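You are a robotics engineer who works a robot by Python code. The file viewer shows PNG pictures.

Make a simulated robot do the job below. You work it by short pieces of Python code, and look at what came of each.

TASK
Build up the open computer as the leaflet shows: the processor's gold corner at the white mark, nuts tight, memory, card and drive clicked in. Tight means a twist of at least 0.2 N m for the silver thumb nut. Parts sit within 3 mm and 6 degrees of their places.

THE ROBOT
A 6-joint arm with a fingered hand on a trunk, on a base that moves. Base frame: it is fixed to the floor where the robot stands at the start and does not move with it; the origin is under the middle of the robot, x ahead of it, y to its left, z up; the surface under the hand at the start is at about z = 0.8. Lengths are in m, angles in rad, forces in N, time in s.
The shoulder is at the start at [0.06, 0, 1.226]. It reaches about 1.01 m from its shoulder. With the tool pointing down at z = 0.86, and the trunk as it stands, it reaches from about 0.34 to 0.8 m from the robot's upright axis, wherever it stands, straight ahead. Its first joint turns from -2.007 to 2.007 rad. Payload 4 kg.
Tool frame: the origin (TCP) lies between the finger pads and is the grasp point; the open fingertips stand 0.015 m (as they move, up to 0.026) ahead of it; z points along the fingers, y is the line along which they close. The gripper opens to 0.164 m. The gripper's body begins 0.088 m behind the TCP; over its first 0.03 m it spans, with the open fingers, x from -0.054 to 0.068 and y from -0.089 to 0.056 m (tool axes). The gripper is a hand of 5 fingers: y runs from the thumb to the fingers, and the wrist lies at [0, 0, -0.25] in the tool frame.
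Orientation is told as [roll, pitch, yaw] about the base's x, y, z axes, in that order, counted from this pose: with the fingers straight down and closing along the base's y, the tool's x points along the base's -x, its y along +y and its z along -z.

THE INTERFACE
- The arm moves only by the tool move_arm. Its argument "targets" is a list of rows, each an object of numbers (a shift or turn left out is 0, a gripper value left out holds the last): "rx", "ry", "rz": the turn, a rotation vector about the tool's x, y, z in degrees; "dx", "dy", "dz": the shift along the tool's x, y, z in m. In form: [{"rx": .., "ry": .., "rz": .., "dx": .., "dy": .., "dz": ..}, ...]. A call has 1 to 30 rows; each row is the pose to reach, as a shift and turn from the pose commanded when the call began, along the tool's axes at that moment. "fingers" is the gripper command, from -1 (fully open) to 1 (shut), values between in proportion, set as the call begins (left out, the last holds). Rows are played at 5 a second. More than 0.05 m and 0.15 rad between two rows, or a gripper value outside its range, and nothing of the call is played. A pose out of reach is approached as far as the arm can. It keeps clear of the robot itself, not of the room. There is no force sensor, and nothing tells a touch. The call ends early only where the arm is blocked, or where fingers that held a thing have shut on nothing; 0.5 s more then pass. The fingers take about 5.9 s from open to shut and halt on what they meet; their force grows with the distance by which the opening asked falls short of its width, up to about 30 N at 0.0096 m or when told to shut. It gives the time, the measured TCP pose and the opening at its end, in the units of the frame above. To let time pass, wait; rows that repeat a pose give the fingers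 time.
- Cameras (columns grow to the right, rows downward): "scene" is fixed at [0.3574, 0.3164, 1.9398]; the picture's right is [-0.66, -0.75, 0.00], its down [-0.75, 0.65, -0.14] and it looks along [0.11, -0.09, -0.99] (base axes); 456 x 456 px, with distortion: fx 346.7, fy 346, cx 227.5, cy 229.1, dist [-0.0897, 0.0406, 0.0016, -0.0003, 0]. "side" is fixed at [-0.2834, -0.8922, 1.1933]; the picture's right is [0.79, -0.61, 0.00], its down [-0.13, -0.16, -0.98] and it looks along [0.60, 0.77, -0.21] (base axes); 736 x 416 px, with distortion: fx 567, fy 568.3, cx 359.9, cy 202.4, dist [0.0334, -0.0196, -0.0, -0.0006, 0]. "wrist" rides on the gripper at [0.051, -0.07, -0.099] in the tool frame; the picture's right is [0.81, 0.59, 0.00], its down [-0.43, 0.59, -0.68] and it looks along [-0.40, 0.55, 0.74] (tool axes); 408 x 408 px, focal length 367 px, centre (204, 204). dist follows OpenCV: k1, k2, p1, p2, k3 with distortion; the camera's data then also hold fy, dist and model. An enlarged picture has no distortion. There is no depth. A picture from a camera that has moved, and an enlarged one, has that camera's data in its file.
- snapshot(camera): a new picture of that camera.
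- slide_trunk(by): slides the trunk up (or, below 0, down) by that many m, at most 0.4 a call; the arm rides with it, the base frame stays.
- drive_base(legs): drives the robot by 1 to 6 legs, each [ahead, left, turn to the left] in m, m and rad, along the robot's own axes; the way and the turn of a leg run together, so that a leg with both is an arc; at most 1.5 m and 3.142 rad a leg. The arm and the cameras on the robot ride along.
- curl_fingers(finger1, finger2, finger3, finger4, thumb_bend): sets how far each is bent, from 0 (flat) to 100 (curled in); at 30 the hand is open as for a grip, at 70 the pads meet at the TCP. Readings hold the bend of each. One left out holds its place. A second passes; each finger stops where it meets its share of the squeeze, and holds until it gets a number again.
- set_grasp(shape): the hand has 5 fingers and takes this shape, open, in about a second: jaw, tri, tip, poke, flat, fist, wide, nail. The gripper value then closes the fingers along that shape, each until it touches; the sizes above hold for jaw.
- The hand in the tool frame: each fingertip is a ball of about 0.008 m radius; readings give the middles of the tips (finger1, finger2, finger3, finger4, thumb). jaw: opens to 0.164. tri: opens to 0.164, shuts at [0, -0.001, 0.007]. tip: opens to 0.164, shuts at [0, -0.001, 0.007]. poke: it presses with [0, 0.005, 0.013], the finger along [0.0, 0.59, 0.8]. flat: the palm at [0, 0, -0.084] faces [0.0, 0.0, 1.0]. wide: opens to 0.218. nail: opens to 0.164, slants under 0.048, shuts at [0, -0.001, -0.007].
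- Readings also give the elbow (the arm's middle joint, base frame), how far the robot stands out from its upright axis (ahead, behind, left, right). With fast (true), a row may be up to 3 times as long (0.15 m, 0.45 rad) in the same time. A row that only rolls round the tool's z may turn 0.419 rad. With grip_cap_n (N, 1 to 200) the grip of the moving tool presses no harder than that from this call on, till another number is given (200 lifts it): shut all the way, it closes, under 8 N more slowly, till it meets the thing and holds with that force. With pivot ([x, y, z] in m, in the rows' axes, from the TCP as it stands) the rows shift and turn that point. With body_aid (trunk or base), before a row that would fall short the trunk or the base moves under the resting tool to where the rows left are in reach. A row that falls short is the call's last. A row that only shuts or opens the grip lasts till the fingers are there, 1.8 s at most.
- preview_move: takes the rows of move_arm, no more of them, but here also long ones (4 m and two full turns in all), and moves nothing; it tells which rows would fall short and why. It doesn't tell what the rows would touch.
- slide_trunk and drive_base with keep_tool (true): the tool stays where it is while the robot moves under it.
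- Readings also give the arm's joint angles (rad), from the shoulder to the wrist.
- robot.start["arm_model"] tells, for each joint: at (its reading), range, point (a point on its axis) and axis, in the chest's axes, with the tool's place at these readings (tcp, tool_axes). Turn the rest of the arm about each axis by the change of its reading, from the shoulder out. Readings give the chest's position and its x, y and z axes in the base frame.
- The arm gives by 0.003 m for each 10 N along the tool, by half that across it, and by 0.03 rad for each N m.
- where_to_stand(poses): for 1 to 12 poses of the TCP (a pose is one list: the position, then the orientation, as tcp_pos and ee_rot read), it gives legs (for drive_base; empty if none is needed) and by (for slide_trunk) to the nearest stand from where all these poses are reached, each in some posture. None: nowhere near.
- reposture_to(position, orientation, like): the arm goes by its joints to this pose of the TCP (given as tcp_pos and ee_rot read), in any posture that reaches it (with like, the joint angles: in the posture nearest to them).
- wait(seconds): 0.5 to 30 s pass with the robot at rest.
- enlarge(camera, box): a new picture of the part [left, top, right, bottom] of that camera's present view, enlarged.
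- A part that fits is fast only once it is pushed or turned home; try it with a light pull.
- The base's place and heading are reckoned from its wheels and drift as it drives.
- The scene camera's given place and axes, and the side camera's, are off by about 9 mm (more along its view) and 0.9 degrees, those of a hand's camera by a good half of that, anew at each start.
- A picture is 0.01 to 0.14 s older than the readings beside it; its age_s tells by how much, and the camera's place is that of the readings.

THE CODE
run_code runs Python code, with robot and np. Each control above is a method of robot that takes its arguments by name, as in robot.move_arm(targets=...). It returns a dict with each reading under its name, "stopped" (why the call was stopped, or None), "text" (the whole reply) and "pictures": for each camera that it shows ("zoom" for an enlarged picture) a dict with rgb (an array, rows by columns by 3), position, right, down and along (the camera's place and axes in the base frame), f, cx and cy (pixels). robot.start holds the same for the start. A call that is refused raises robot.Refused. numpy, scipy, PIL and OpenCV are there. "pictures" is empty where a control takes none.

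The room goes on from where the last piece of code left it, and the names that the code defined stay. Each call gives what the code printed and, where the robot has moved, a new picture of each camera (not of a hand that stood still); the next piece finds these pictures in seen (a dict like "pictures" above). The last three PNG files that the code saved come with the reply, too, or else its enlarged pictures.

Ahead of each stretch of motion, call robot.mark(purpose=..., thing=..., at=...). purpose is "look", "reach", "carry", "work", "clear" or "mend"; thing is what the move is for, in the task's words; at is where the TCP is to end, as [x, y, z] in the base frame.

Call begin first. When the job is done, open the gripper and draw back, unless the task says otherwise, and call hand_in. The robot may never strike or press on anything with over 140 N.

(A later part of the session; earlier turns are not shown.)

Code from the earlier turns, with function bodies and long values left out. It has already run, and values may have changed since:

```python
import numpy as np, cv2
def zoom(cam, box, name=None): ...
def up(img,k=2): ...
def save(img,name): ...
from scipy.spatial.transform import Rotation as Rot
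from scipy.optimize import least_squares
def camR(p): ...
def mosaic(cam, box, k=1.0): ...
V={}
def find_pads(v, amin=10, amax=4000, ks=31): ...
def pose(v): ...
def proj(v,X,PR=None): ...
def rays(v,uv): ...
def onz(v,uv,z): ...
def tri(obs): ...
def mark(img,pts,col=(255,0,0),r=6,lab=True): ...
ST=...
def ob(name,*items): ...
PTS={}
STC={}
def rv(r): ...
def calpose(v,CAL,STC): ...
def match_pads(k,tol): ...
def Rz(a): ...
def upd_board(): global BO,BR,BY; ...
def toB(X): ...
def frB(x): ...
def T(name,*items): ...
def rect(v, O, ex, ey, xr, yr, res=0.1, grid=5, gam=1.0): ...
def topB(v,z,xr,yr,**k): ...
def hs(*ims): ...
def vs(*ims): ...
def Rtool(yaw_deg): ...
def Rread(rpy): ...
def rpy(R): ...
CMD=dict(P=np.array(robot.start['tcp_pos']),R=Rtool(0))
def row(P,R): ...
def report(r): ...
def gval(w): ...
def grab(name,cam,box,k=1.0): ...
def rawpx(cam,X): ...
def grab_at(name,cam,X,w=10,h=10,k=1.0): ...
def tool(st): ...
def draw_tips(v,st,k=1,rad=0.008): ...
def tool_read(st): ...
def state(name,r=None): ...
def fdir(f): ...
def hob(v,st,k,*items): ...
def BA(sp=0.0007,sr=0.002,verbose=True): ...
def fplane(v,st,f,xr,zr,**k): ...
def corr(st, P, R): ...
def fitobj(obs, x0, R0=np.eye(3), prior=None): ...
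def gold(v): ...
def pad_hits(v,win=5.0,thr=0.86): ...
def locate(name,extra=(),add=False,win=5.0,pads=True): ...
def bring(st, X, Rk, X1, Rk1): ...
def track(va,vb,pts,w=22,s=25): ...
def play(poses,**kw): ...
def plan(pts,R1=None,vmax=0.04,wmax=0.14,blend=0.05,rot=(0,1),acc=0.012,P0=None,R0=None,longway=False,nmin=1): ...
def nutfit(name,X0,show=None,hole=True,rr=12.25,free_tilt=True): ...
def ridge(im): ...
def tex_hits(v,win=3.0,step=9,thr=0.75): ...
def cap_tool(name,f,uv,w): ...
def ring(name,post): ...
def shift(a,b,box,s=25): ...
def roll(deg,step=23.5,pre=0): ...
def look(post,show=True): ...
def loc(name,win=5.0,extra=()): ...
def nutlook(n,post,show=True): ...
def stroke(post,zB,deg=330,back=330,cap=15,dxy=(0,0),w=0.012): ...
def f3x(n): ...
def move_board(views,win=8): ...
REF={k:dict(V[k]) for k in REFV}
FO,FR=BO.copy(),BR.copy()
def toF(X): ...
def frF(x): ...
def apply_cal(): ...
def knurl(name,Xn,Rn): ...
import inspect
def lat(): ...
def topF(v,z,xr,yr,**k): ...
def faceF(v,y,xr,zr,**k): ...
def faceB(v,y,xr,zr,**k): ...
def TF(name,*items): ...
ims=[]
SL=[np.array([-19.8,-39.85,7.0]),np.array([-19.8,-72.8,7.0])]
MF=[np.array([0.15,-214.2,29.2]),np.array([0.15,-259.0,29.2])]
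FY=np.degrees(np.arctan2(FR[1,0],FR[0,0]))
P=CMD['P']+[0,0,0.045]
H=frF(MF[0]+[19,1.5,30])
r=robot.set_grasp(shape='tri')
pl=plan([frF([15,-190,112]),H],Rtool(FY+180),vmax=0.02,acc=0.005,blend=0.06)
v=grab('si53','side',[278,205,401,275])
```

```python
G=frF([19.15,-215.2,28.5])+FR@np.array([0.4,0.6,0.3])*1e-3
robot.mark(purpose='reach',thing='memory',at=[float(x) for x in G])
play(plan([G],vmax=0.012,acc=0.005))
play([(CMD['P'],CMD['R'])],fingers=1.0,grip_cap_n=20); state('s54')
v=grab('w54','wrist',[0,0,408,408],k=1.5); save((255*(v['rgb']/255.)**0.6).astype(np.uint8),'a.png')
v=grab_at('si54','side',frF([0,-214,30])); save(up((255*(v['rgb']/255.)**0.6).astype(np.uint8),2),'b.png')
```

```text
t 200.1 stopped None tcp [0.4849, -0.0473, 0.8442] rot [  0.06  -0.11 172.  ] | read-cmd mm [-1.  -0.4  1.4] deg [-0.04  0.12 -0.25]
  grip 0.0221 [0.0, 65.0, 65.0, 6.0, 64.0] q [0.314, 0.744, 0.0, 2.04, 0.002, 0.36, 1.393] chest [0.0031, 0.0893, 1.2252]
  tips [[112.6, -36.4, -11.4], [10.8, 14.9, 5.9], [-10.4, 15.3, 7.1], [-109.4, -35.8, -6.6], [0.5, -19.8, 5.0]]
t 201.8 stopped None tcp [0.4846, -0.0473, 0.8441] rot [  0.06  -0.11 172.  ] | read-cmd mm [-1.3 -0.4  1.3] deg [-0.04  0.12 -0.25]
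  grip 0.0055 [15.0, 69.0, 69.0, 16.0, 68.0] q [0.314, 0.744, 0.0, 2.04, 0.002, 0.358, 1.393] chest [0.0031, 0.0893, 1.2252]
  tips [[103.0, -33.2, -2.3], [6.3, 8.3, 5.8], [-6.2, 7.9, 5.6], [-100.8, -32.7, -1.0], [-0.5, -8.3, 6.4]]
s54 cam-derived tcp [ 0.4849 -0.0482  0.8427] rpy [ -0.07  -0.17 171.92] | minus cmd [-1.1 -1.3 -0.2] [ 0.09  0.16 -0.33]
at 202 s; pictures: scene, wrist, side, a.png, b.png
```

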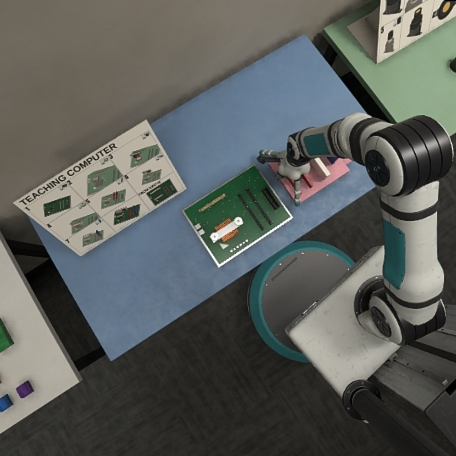

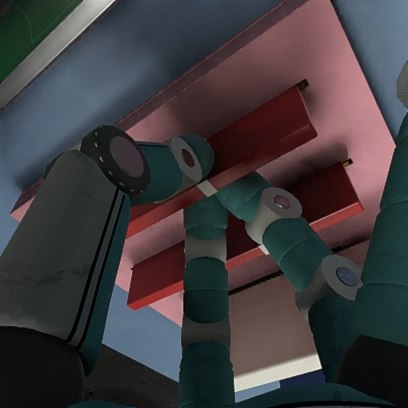

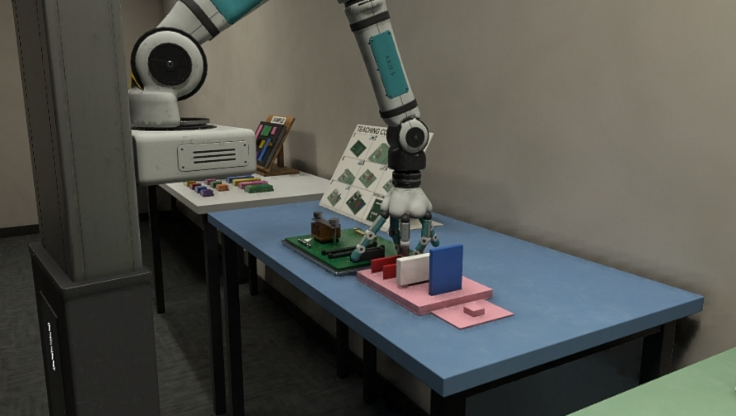

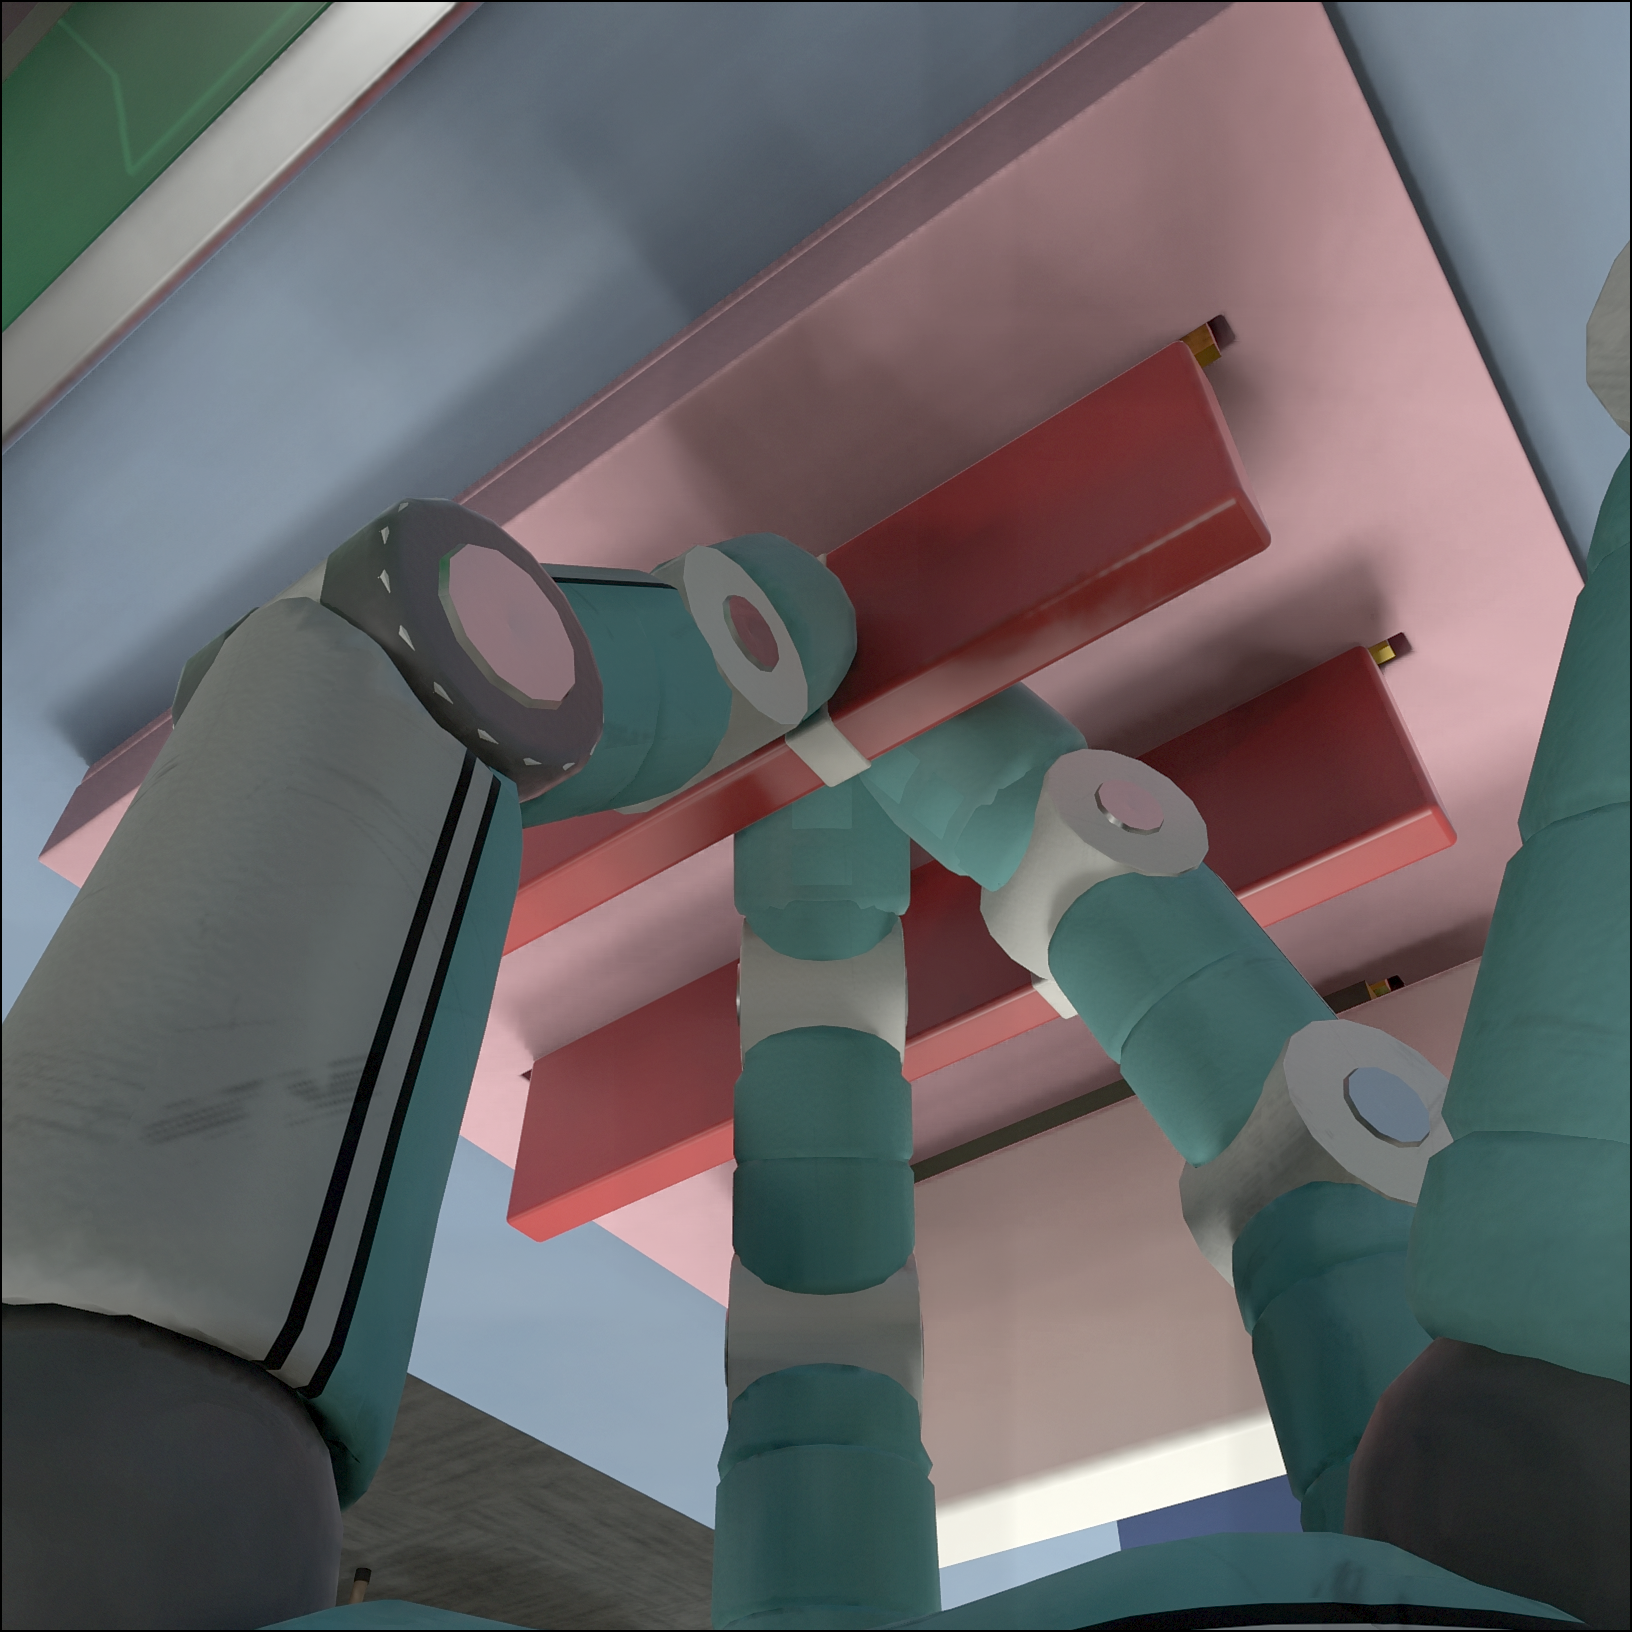

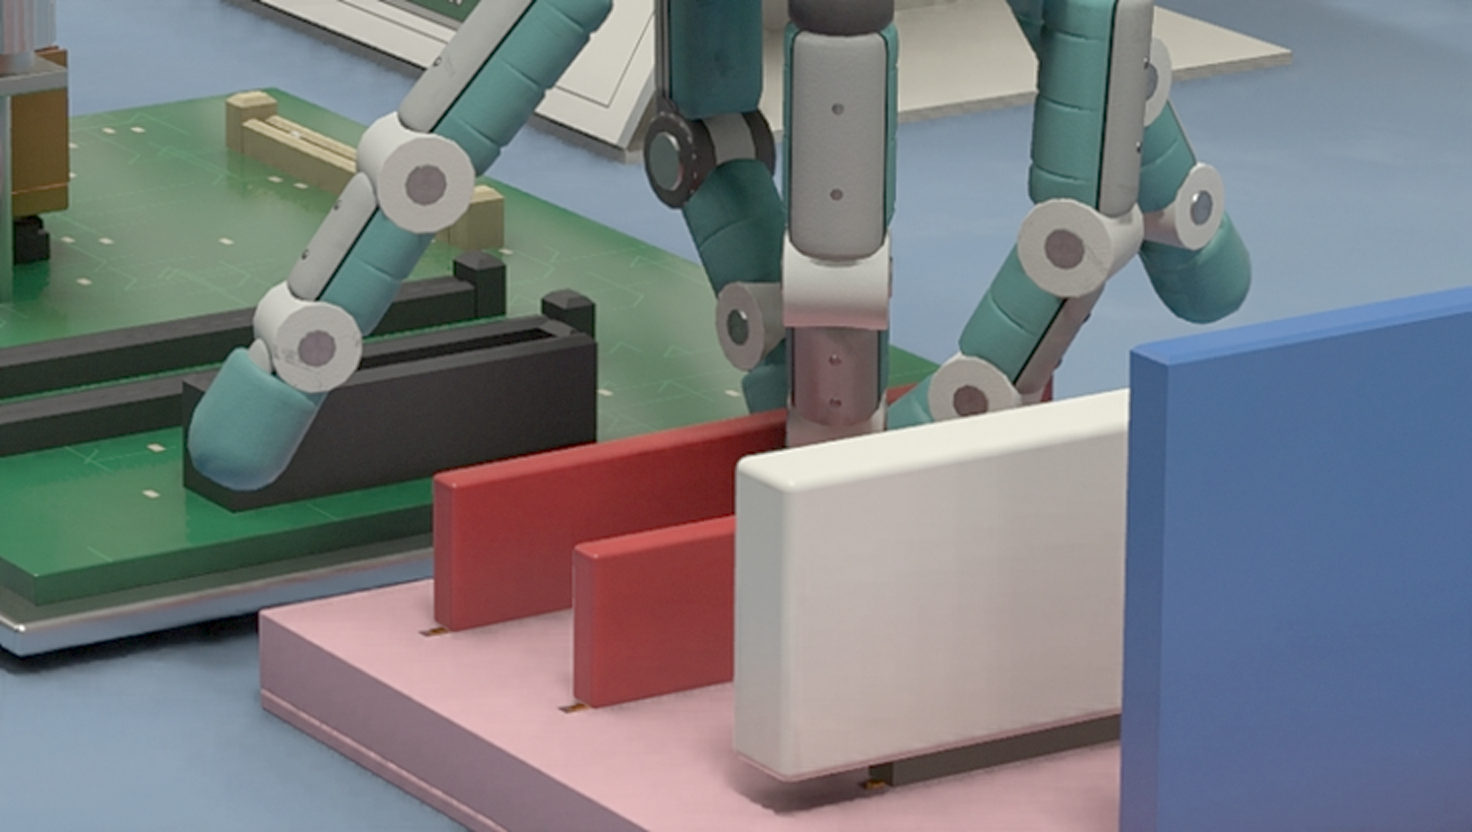

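```python
H=frB(SL[0]+[19.5,0.3,45])
robot.mark(purpose='carry',thing='memory',at=[float(x) for x in frB(SL[0]+[19.5,0.3,27])])
pl=plan([CMD['P']+[0,0,0.052],frB(SL[0]+[19.5,0.3,73]),H],Rtool(np.degrees(BY)+180),vmax=0.03,acc=0.007,blend=0.03); print(len(pl))
play(pl); state('s55')
v=grab('w55','wrist',[0,0,408,408],k=1.5); loc('w55'); save((255*(v['rgb']/255.)**0.6).astype(np.uint8),'a.png')
v=grab_at('si55','side',frB(SL[0]+[0,0,20])); save(up((255*(v['rgb']/255.)**0.6).astype(np.uint8),2),'b.png')
```

```text
13
t 204.8 stopped None tcp [0.4889, 0.125, 0.8659] rot [  0.11  -0.11 172.4 ] | read-cmd mm [ 0.1  0.6 -0.1] deg [-0.1   0.13 -0.34]
  grip 0.0054 [20.0, 69.0, 69.0, 23.0, 68.0] q [-0.08, 0.66, 0.0, 2.115, 0.0, 0.368, 1.78] chest [0.0033, 0.0908, 1.2261]
  tips [[96.1, -31.4, 2.0], [6.3, 8.3, 5.8], [-6.2, 7.9, 5.6], [-93.3, -31.1, 4.6], [-0.5, -8.3, 6.4]]
s55 cam-derived tcp [0.4886 0.1242 0.8664] rpy [  0.11  -0.06 172.52] | minus cmd [-0.2 -0.2  0.4] [-0.1   0.07 -0.22]
w55 6 pads, res px [0.2 0.3 0.4 0.2 0.  0.3]
  tool [0.489  0.1245 0.866 ] B [ -0.11 -39.4   51.94] rpy [  0.04  -0.07 172.51] true-cmd [ 0.21  0.13 -0.06] sd [0.11 0.08 0.16 1.69 1.85 0.82]
w55 6 pads, res px [0.2 0.6 0.6 0.3 0.1 0.2 0.1 0.3 0.1 0.2 0.1 0.1 0.1 0.1 0.1 0.1 0.  0.4 0.4 0.2 0.2 0.2 0.3 0.3 0.2]
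  tool [0.4891 0.1245 0.866 ] B [ -0.04 -39.37  52.01] rpy [  0.03  -0.09 172.52] true-cmd [0.28 0.15 0.01] sd [0.08 0.05 0.1  1.   1.38 0.44]
at 205 s; pictures: scene, wrist, side, a.png, b.png
```

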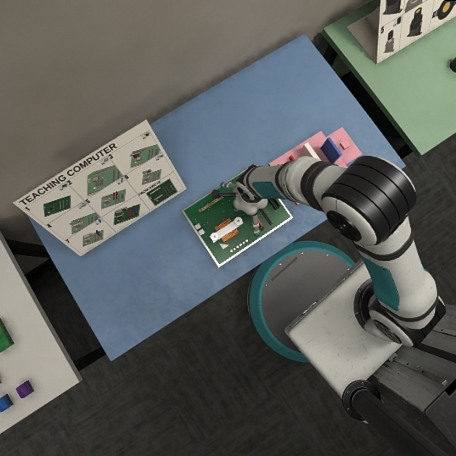

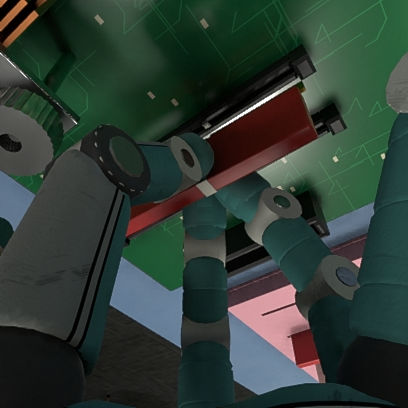

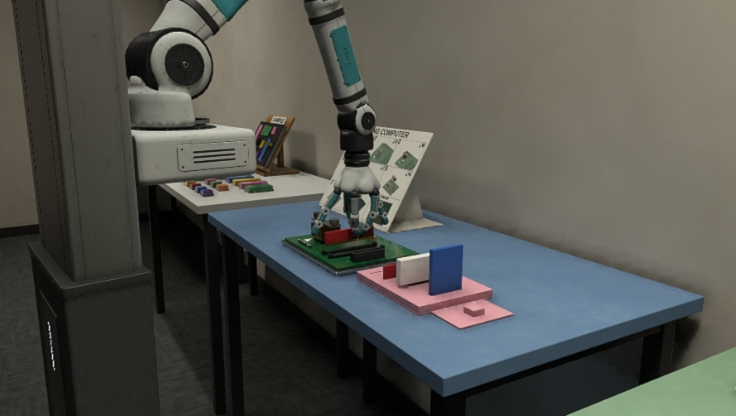

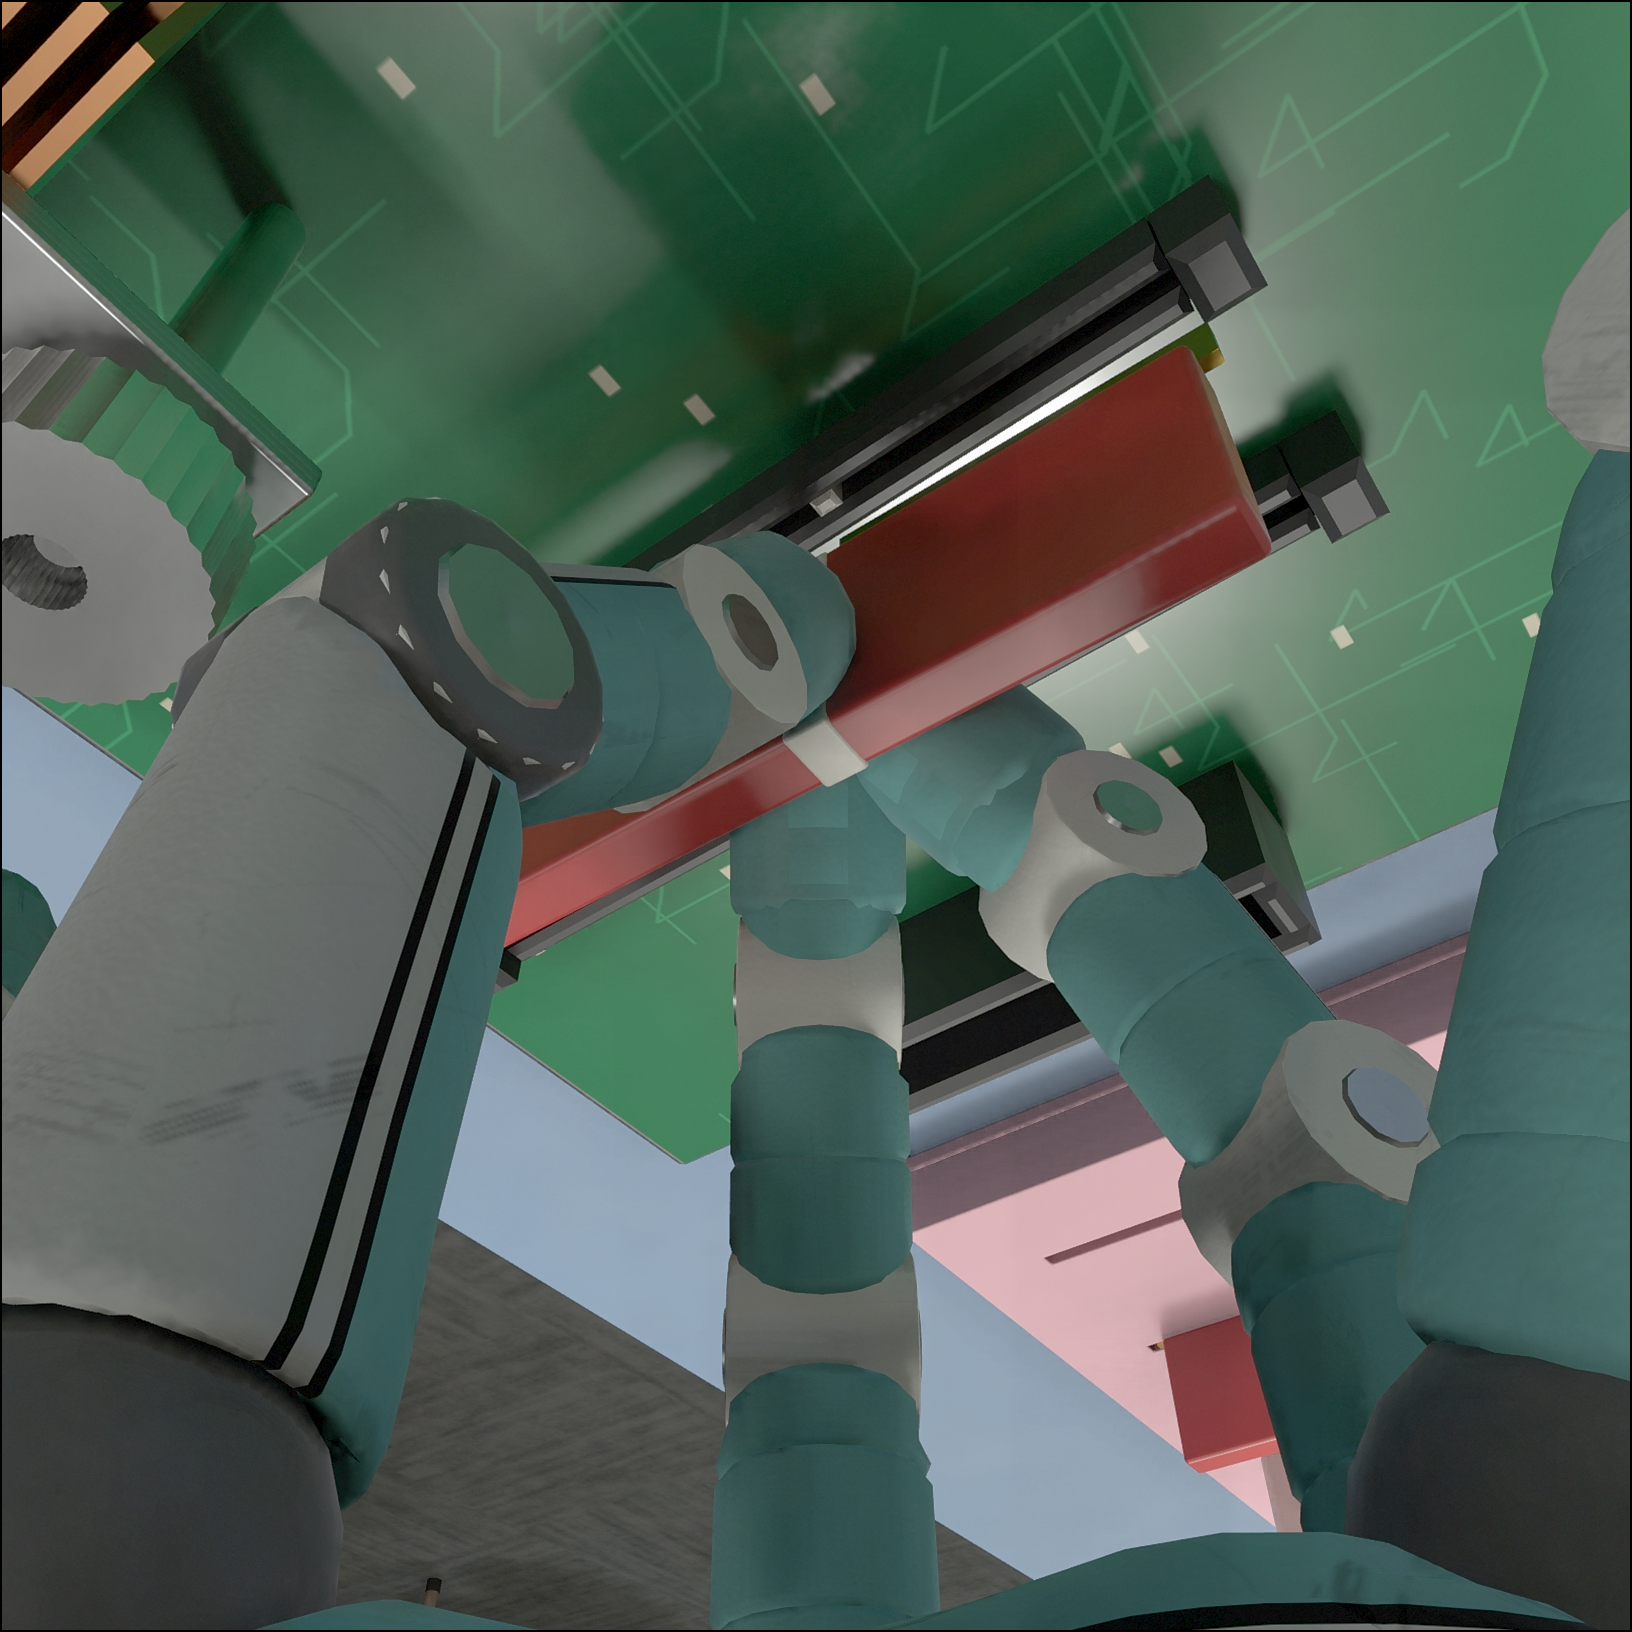

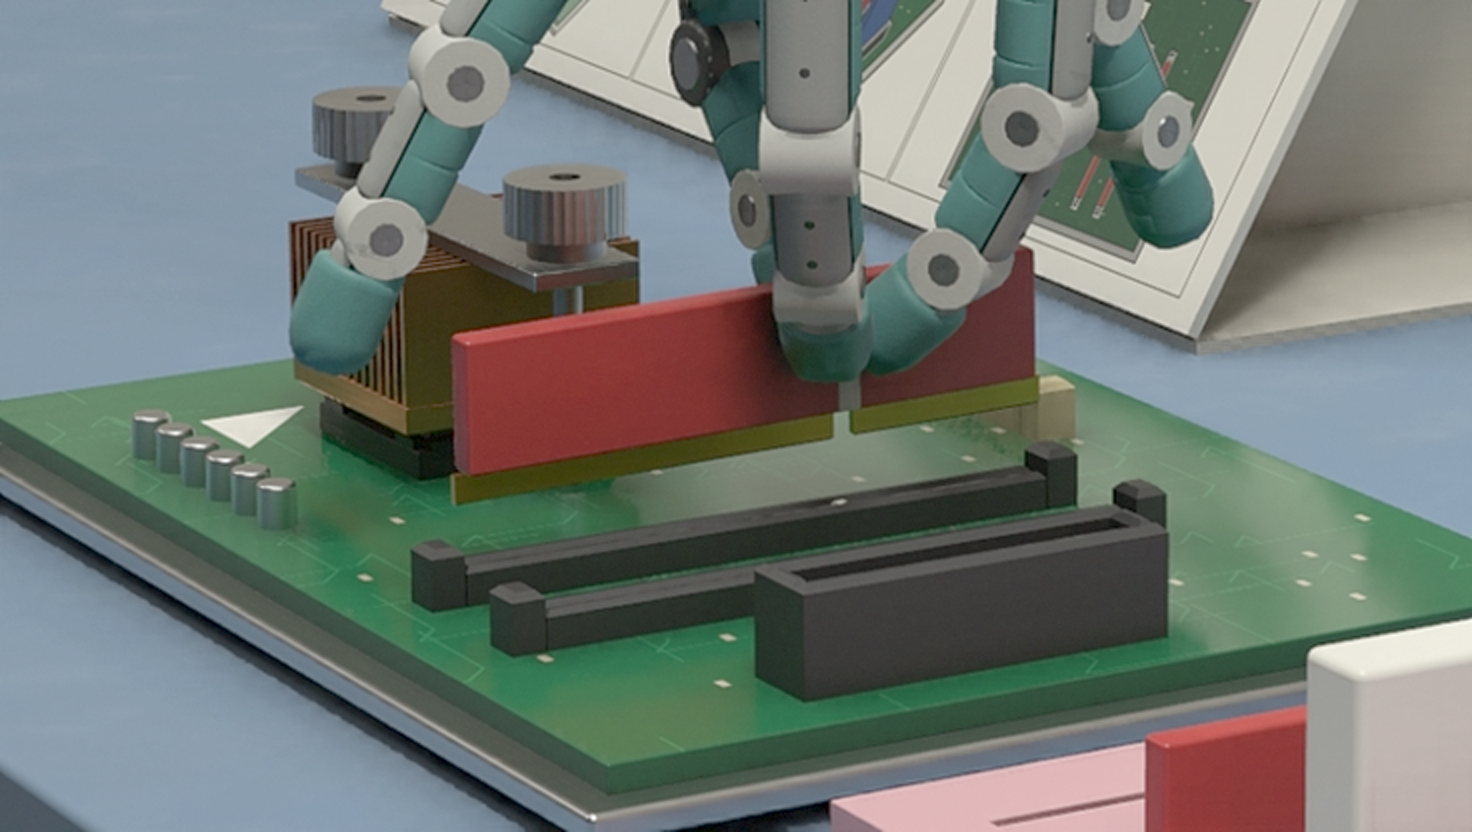

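```python
def box_samples(boxes,X,R,cam,step=1.5):
    # silhouette samples of rounded boxes: (box, axis, sides, fraction)
    c=(cam-X)@R*1e3; S=[]
    for bi,(lo,hi,r) in enumerate(boxes):
        lo,hi=np.array(lo,float),np.array(hi,float)
        for a in range(3):
            b,d=[(1,2),(0,2),(0,1)][a]
            for sb in (0,1):
                for sd in (0,1):
                    fb=c[b]>hi[b] if sb else c[b]<lo[b]; fd=c[d]>hi[d] if sd else c[d]<lo[d]
                    if fb==fd: continue
                    L=hi[a]-lo[a]-2*r-0.8
                    if L<0.5: continue
                    n=max(2,int(L/(step if L>10 else 0.7)))
                    for u in (np.arange(n)+.5)/n: S.append((bi,a,b,d,sb,sd,(r+0.4+u*L)/(hi[a]-lo[a])))
    return S
def box_points(S,boxes,X,R,cam):
    c=(cam-X)@R*1e3; S=np.array(S); I=S[:,:6].astype(int); n=len(S); k=np.arange(n)
    lo=np.array([b[0] for b in boxes],float)[I[:,0]]; hi=np.array([b[1] for b in boxes],float)[I[:,0]]; r=np.array([b[2] for b in boxes],float)[I[:,0]]
    p=np.zeros((n,3)); o=np.zeros((n,3)); e=np.zeros((n,3)); e[k,I[:,1]]=1
    p[k,I[:,1]]=lo[k,I[:,1]]+S[:,6]*(hi-lo)[k,I[:,1]]
    for j,s in ((2,4),(3,5)):
        p[k,I[:,j]]=np.where(I[:,s],hi[k,I[:,j]]-r,lo[k,I[:,j]]+r); o[k,I[:,j]]=2*I[:,s]-1
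    nn=np.cross(e,p-c); nn/=np.linalg.norm(nn,axis=1)[:,None]; nn*=np.sign((nn*o).sum(1))[:,None]
    p=p+nn*r[:,None]; return p,nn,c
def hidden(p,c,boxes,own,m=0.25):
    h=np.zeros(len(p),bool); d=c-p
    for bi,(lo,hi,r) in enumerate(boxes):
        t0=(np.array(lo)-m+0.3*r-p)/d; t1=(np.array(hi)+m-0.3*r-p)/d
        a=np.minimum(t0,t1).max(1); b=np.maximum(t0,t1).min(1); h|=(a<b)&(b>0)&(own!=bi)
    return h
def seg_dist(p,c,a,b):
    u=np.linspace(0,1,12)[:,None]; q=a+(b-a)*u; d=(c-p); L=np.linalg.norm(d,axis=1); d=d/L[:,None]
    w=q[None]-p[:,None]; s=np.clip((w*d[:,None]).sum(2),0,L[:,None]); return np.linalg.norm(w-s[...,None]*d[:,None],axis=2).min(1)
def hand_caps(tips):
    C=[]
    for i,tp in enumerate(np.array(tips)*1e3):
        er,_=fdir(i+1); r=tp@er; ez=np.array([0,0,1.])
        if i==4: r2,z2,r3,z3=[np.interp(r,[8,16.7,37,60,90],a) for a in ([45,51,63.7,76,85],[-36,-37.5,-40.2,-47,-55],[21,29,44.7,63,90],[-11,-11,-11.9,-15,-18])]
        else: r2,z2,r3,z3=[np.interp(r,[8,16.5,33,90,118],a) for a in ([43,49.3,60,74.8,82.6],[-36,-37,-39.5,-45.4,-52.9],[26.5,34.3,49,86.2,105.2],[-6,-6,-7.2,-13.4,-27.6])]
        j3=er*r3+ez*z3; j2=er*r2+ez*z2; j1=er*45+ez*-85
        C+=[(tp,j3,9.5),(j3,j2,11.5),(j2,j1,13.5 if i==4 else 12.5)]
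    return C
def boxfit(model,dims,views,X0,R0,sig=None,wins=(2.0,1.2,0.7,0.5),occ=(),show=None,prior=None,crop=60):
    nd=len(dims) if sig is not None else 0; x=np.r_[X0,0,0,0,np.array(dims)[:nd]*1e-3]
    un=lambda x:(x[:3],rv(x[3:6])@R0,model(x[6:]*1e3 if nd else dims))
    G={k:cv2.GaussianBlur(np.sqrt(V[k]['rgb'].astype(np.float32)),(0,0),0.8) for k in views}
    for w in wins:
        X,R,bx=un(x); D=[]
        for k in views:
            v=V[k]; S=np.array(box_samples(bx,X,R,v['P'])); p,nn,c=box_points(S,bx,X,R,v['P']); ok=~hidden(p,c,bx,S[:,0])
            W=X+p@R.T*1e-3; t,Rt=tool(v['st'])
            for a,b,r in hand_caps(ST[v['st']]['tips']): ok&=seg_dist((W-t)@Rt*1e3,(v['P']-t)@Rt*1e3,a,b)>r
            if len(occ): ok&=~hidden(np.array([toB(q) for q in W]),toB(v['P']),occ,np.full(len(W),-1))
            uv=proj(v,W); n2=proj(v,W+nn@R.T*1e-3)-uv; e=np.zeros_like(p); e[np.arange(len(p)),S[:,1].astype(int)]=1
            tg=proj(v,W+e@R.T*1e-3)-uv; tg/=np.linalg.norm(tg,axis=1)[:,None]; n2-=tg*(n2*tg).sum(1)[:,None]; sc=np.linalg.norm(n2,axis=1); n2/=sc[:,None]
            H_,W_=v['rgb'].shape[:2]; ok&=(uv[:,0]>8)&(uv[:,0]<W_-8)&(uv[:,1]>8)&(uv[:,1]<H_-8)
            if ok.sum()<3: continue
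            S,uv,n2,tg,sc=S[ok],uv[ok],n2[ok],tg[ok],sc[ok]; wp=max(1.8,w*np.median(sc)); s=np.arange(-wp-1,wp+1.01,0.1)
            pr=0
            for o in (-1,0,1):
                q=(uv[:,None]+o*tg[:,None]+s[None,:,None]*n2[:,None]-.5).astype(np.float32); pr=pr+cv2.remap(G[k],q[...,0],q[...,1],cv2.INTER_CUBIC)/3
            gr=np.linalg.norm(pr[:,20:]-pr[:,:-20],axis=2); j=gr.argmax(1); ok=(gr.max(1)>0.35)&(j>0)&(j<gr.shape[1]-1)
            D.append((k,S[ok],(uv+s[j+10][:,None]*n2)[ok],n2[ok],1.2 if v['cam']=='wrist' else 0.45))
        def res(x,split=False):
            X,R,bx=un(x); out=[((proj(V[k],X+box_points(S,bx,X,R,V[k]['P'])[0]@R.T*1e-3)-uv)*n2).sum(1)/sg for k,S,uv,n2,sg in D]
            if split: return out
            return np.concatenate(out+([(x[6:]*1e3-np.array(dims))/np.array(sig)] if nd else [])+([x[3:6]/prior] if prior is not None else []))
        s=least_squares(res,x,x_scale=1e-3,loss='cauchy',f_scale=max(1,2*w)); x=s.x
    X,R,bx=un(x); sd=np.sqrt(np.diag(np.linalg.pinv(s.jac.T@s.jac)))
    print('B',np.round(toB(X),2),'rot in B deg',np.round(np.degrees(Rot.from_matrix(BR.T@R).as_euler('xyz')),2),'sd',np.round(sd[:3]*1e3,2),np.round(np.degrees(sd[3:6]),2),[(d[0],len(e),float(np.mean(np.abs(e)<1.5).round(2))) for d,e in zip(D,res(x,True))])
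    t,Rt=tool(V[views[0]]['st']); print('  in tool',np.round((X-t)@Rt*1e3,2),np.round(np.degrees(Rot.from_matrix(Rtool(180)@Rt.T@R).as_euler('xyz')),2))
    if nd: print('  dims',np.round(x[6:]*1e3,2),np.round(sd[6:]*1e3,2))
    if show:
        for (k,S,uv,n2,sg),e,fn in zip(D,res(x,True),show):
            z=1 if V[k]['cam']=='wrist' else 3; im=up((255*(V[k]['rgb']/255.)**0.6).astype(np.uint8),z).copy(); q=proj(V[k],X+box_points(S,bx,X,R,V[k]['P'])[0]@R.T*1e-3)*z
            for a,ee in zip(q,e): cv2.circle(im,tuple(np.round((a-.5)*8).astype(int).tolist()),8,(0,255,255) if abs(ee)<1.5 else (255,255,0),-1,cv2.LINE_AA,3)
            a=np.maximum(q.min(0)-crop,0).astype(int); b=(q.max(0)+crop).astype(int); save(im[a[1]:b[1],a[0]:b[0]],fn)
    return (X,R,x[6:]*1e3) if nd else (X,R)
def MEM(d): return [([-d[0],-d[1],d[2]],[d[0],d[1],d[3]],1.0),([-d[4],-d[5],0],[d[6],d[5],d[2]],0),([d[7],-d[5],0],[d[4],d[5],d[2]],0)]
T('pcb +x bottom',('w55',1207,323,1),('si55',1036,402,2)); T('notch',('w55',840,539,1),('si55',849,434,2))
v=grab_at('sc55','scene',frB(SL[0]+[0,0,30]))
X,R,MD=boxfit(MEM,[62.5,3.5,5,31,64.5,0.9,17.5,22.5],['w55','si55','sc55'],frB([-19.5,-39.5,21.5]),BR,sig=[.5,.3,1,1,.5,.3,1,1],show=['a.png','b.png','c.png'])
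```

```text
pcb +x bottom [ 46.2 -38.6  21.1] [0.0, 0.0] [0.5351 0.1194 0.8351]
notch [  3.5 -37.7  20.3] [0.02, 0.02] [0.4928 0.1257 0.8343]
B [-18.48 -37.33  19.73] rot in B deg [ 1.55 -1.15 -1.09] sd [0.04 0.08 0.05] [0.2  0.04 0.05] [('w55', 118, 0.74), ('si55', 266, 0.96), ('sc55', 60, 0.38)]
  in tool [-18.39  -1.99  32.3 ] [ 1.59 -1.24 -0.87]
  dims [62.77  3.9   6.16 32.59 64.81  1.16 17.78 22.66] [0.03 0.05 0.05 0.06 0.05 0.07 0.11 0.11]
at 205 s; pictures: a.png, b.png, c.png
```

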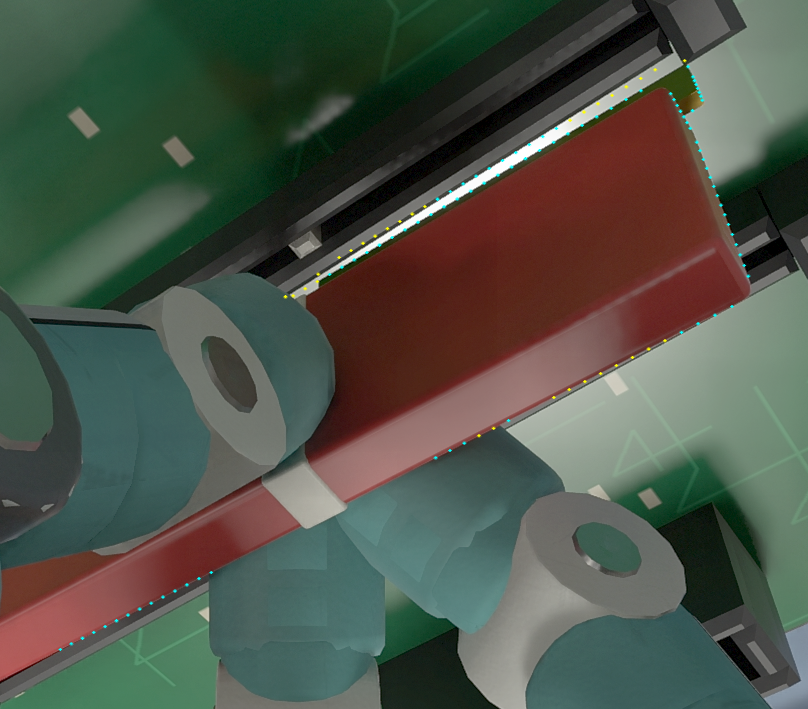

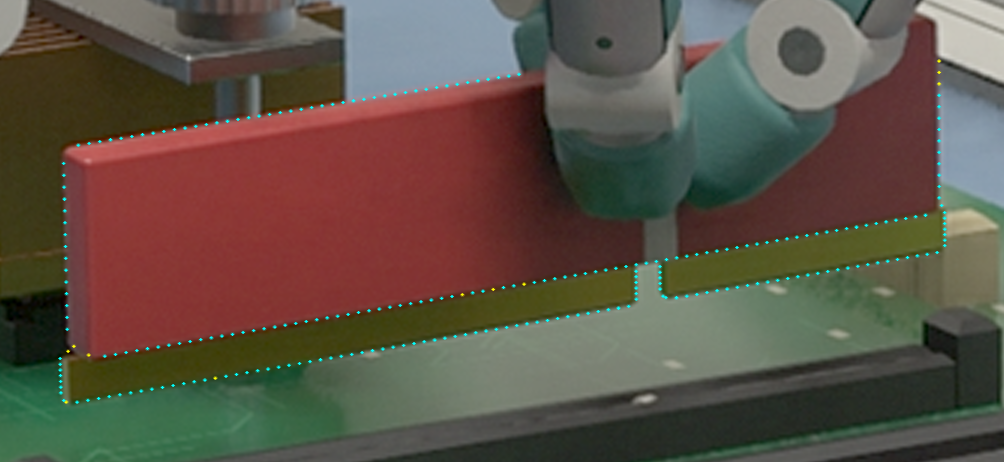

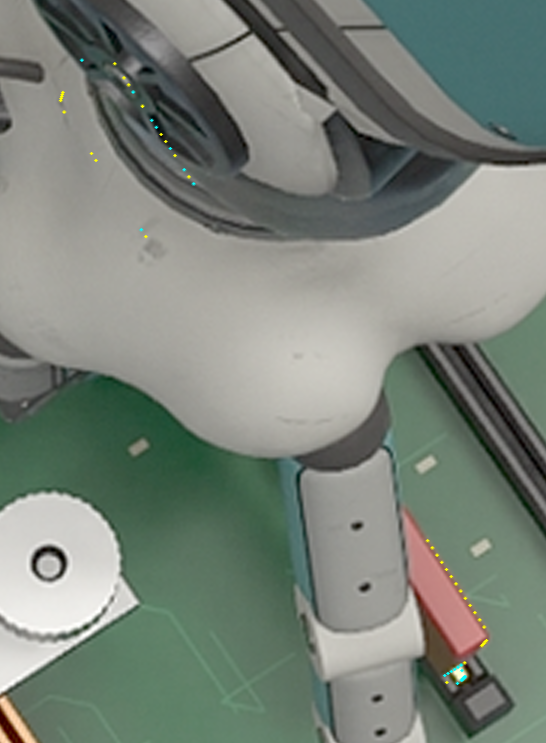

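```python
_hc=hand_caps
def hand_caps(tips): return _hc(tips)+[(np.array([0,0,-112.]),np.array([0,0,-400.]),56)]
src=inspect.getsource(boxfit).replace("gr=np.linalg.norm(pr[:,20:]-pr[:,:-20],axis=2); j","gr=np.linalg.norm(pr[:,20:]-pr[:,:-20],axis=2) if col is None else ((pr[:,:-20]-pr[:,20:])*np.array(col,float)[S[:,0].astype(int)][:,None]).sum(2); j").replace("prior=None,crop=60","prior=None,crop=60,col=None")
exec(src); BOXSRC=src
MC=[[1,-1,0],[.5,.5,-1]]
X,R,MD=boxfit(MEM,[62.65,3.45,6,32,64.65,0.9,17.6,22.5],['w55','si55','sc55'],frB([-18.9,-38.7,20.6]),BR@rv([0,-0.01,0]),sig=[.2,.05,1,1,.2,.1,1,1],show=['a.png','b.png','c.png'],col=MC,wins=(1.2,0.8,0.5,0.4))
save(vs(topB(V['sc55'],52,(-100,-50),(-50,-30),res=0.05,grid=2,gam=0.6),topB(V['sc55'],7,(-100,-50),(-80,-30),res=0.05,grid=2,gam=0.5)),'b.png')
```

```text
Traceback (most recent call last):
  File "code82", line 6, in <module>
    X,R,MD=boxfit(MEM,[62.65,3.45,6,32,64.65,0.9,17.6,22.5],['w55','si55','sc55'],frB([-18.9,-38.7,20.6]),BR@rv([0,-0.01,0]),sig=[.2,.05,1,1,.2,.1,1,1],show=['a.png','b.png','c.png'],col=MC,wins=(1.2,0.8,0.5,0.4))
           ~~~~~~^^^^^^^^^^^^^^^^^^^^^^^^^^^^^^^^^^^^^^^^^^^^^^^^^^^^^^^^^^^^^^^^^^^^^^^^^^^^^^^^^^^^^^^^^^^^^^^^^^^^^^^^^^^^^^^^^^^^^^^^^^^^^^^^^^^^^^^^^^^^^^^^^^^^^^^^^^^^^^^^^^^^^^^^^^^^^^^^^^^^^^^^^^^^^^^^^^^^
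IndexError: index 2 is out of bounds for axis 0 with size 2
at 205 s; pictures: none, as the robot has not moved
```

```python
MC=[[1,-1,0],[.5,.5,-1],[.5,.5,-1]]
X,R,MD=boxfit(MEM,[62.65,3.45,6,32,64.65,0.9,17.6,22.5],['w55','si55','sc55'],frB([-18.9,-38.7,20.6]),BR@rv([0,-0.01,0]),sig=[.2,.05,1,1,.2,.1,1,1],show=['a.png','b.png','c.png'],col=MC,wins=(1.2,0.8,0.5,0.4))
save(vs(topB(V['sc55'],52,(-100,-50),(-50,-30),res=0.05,grid=2,gam=0.6),topB(V['sc55'],7,(-100,-50),(-80,-30),res=0.05,grid=2,gam=0.5)),'b.png')
```

```text
B [-18.48 -38.19  20.09] rot in B deg [-0.25 -1.3  -0.84] sd [0.04 0.08 0.06] [0.23 0.04 0.04] [('w55', 114, 0.94), ('si55', 264, 0.86), ('sc55', 36, 0.86)]
  in tool [-18.39  -1.13  31.94] [-0.21 -1.39 -0.62]
  dims [62.73  3.64  5.73 32.76 64.66  0.83 17.39 22.33] [0.04 0.06 0.05 0.09 0.07 0.09 0.12 0.1 ]
at 205 s; pictures: a.png, c.png, b.png
```

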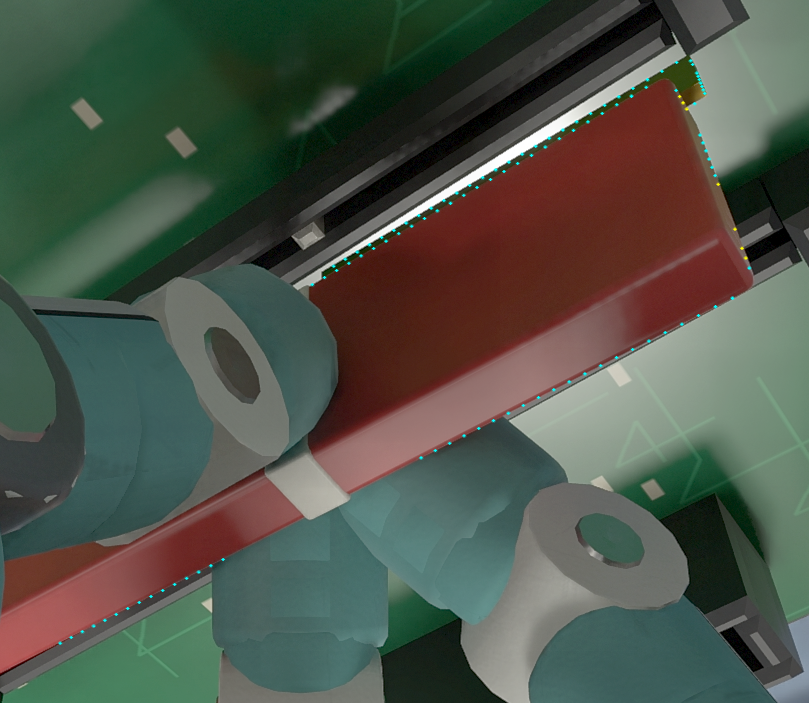

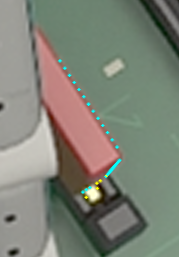

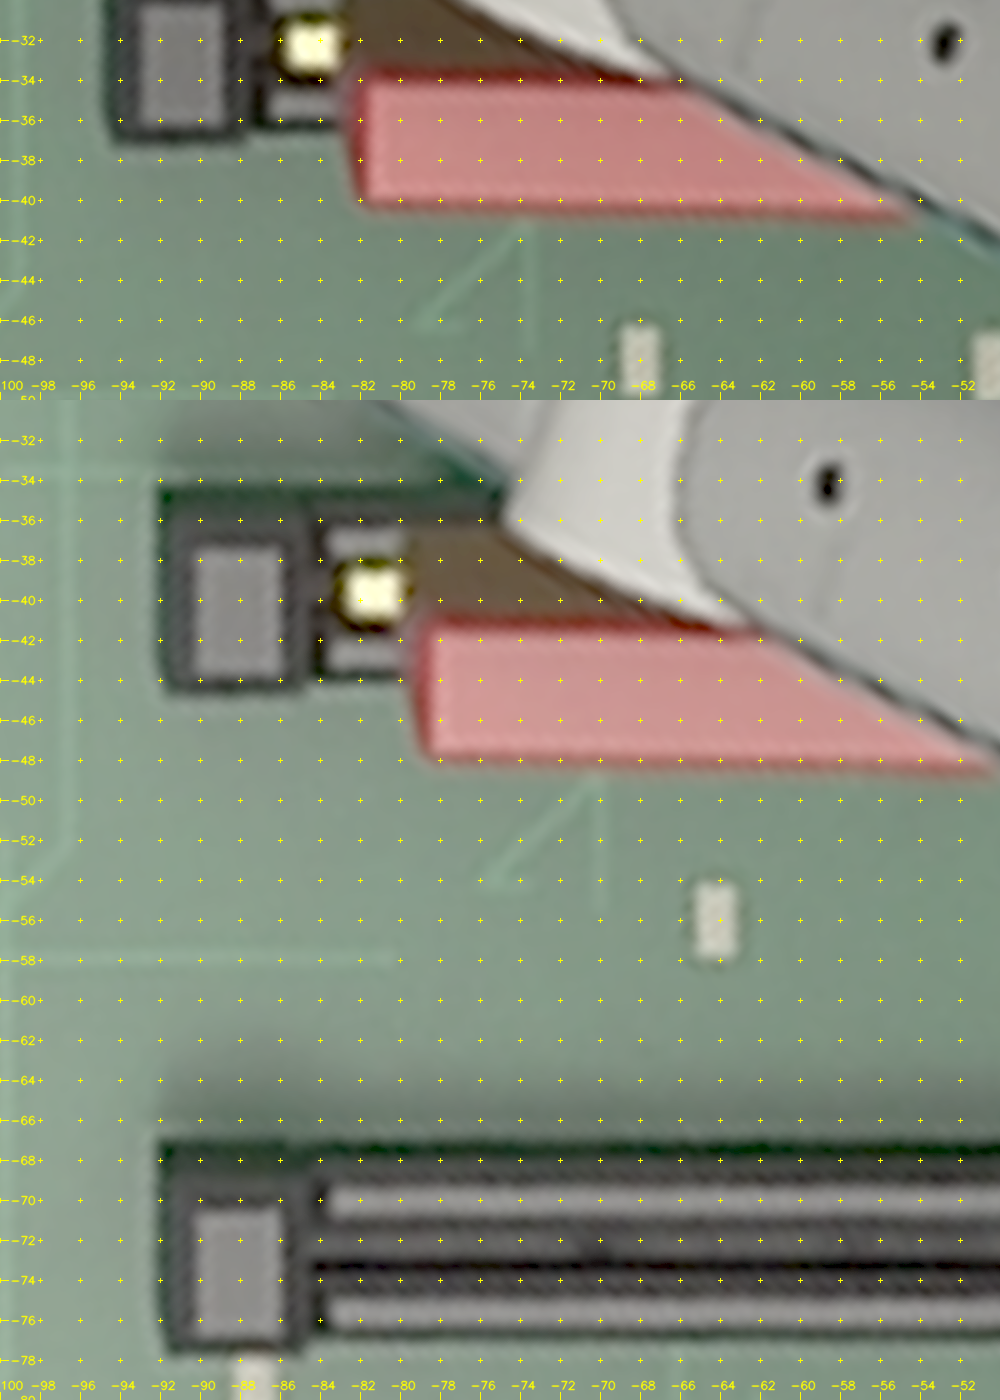

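```python
MD=[62.7,3.55,5.9,32.7,64.68,0.9,17.5,22.45]
X,R=boxfit(MEM,MD,['w55','si55','sc55'],X,R,col=MC,wins=(0.8,0.5,0.4))
Pn,Rn=bring('s55',X,R,frB([SL[0][0],SL[0][1]-0.1,12.6]),BR@rv(np.radians([0,0.2,0])))
print(np.round(toB(Pn),2),rpy(Rn))
play(plan([Pn],Rn,vmax=0.004,acc=0.003)); state('s56')
def memlook(n,X,R,sl,show=('a.png','b.png')):
    v=grab('w'+n,'wrist',[0,0,408,408],k=1.5); loc('w'+n)
    grab_at('si'+n,'side',frB(sl+[0,0,20])); grab_at('sc'+n,'scene',frB(sl+[0,0,30]))
    X,R=boxfit(MEM,MD,['w'+n,'si'+n,'sc'+n],X,R,col=MC,wins=(2,1.2,0.8,0.5,0.4),show=show,occ=OCC)
    print('  ends',np.round(toB(X+R@[-0.0647,0,0])-[sl[0]-64.7,sl[1],0],2),np.round(toB(X+R@[0.0647,0,0])-[sl[0]+64.7,sl[1],0],2))
    return X,R
OCC=[([-92,s[1]-4.6,0],[52.5,s[1]+4.6,7],0) for s in SL]+[([x,s[1]-4.6,0],[x+7.4,s[1]+4.6,12],0) for s in SL for x in (-92.1,45.1)]+[([-59,-129,0],[19.5,-110,22],0)]
X,R=memlook('56',frB([SL[0][0],SL[0][1],12.6]),BR,SL[0])
```

```text
B [-18.48 -38.01  19.97] rot in B deg [ 0.48 -1.27 -0.89] sd [0.03 0.05 0.02] [0.12 0.04 0.04] [('w55', 119, 0.68), ('si55', 262, 0.85), ('sc55', 37, 0.86)]
  in tool [-18.39  -1.31  32.07] [ 0.52 -1.36 -0.67]
[ -0.78 -40.94  44.16] [  0.4615  -1.4755 173.6137]
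t 205.8 stopped None tcp [0.4863, 0.1222, 0.8582] rot [  0.63  -1.43 173.49] | read-cmd mm [-1.9 -0.9  0. ] deg [-0.17 -0.02 -0.12]
  grip 0.0051 [20.0, 69.0, 69.0, 23.0, 68.0] q [-0.079, 0.686, 0.0, 2.094, -0.007, 0.386, 1.768] chest [0.0033, 0.0908, 1.2261]
  tips [[96.1, -31.4, 2.0], [6.3, 8.3, 5.8], [-6.2, 7.9, 5.6], [-93.3, -31.1, 4.6], [-0.5, -8.3, 6.4]]
s56 cam-derived tcp [0.4856 0.1212 0.8582] rpy [  0.46  -1.42 173.45] | minus cmd [-2.5 -1.9 -0. ] [-0.   -0.06 -0.16]
w56 4 pads, res px [0.1 0.1 0.4 0.2]
  tool [0.4876 0.1229 0.8585] B [ -1.27 -41.17  44.43] rpy [  0.43  -1.43 173.47] true-cmd [-0.51 -0.17  0.28] sd [0.12 0.08 0.16 1.78 1.92 1.02]
w56 4 pads, res px [0.3 0.1 0.5 0.2 0.3 0.3 0.1 0.2 0.1 0.1 0.1 0.1 0.1 0.2 0.  0.3 0.1 0.1 0.2]
  tool [0.4877 0.1229 0.8585] B [ -1.23 -41.16  44.47] rpy [  0.42  -1.44 173.47] true-cmd [-0.47 -0.16  0.31] sd [0.08 0.04 0.09 0.97 1.52 0.47]
B [-20.36 -40.06  12.71] rot in B deg [ 0.69 -0.14 -0.03] sd [0.03 0.06 0.02] [0.15 0.04 0.04] [('w56', 120, 0.71), ('si56', 260, 0.85), ('sc56', 40, 0.72)]
  in tool [-18.31  -1.57  32.21] [ 1.13 -1.57 -0.78]
  ends [-0.56 -0.18 12.56] [-0.56 -0.25 12.87]
at 206 s; pictures: scene, wrist, side, a.png, b.png
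```

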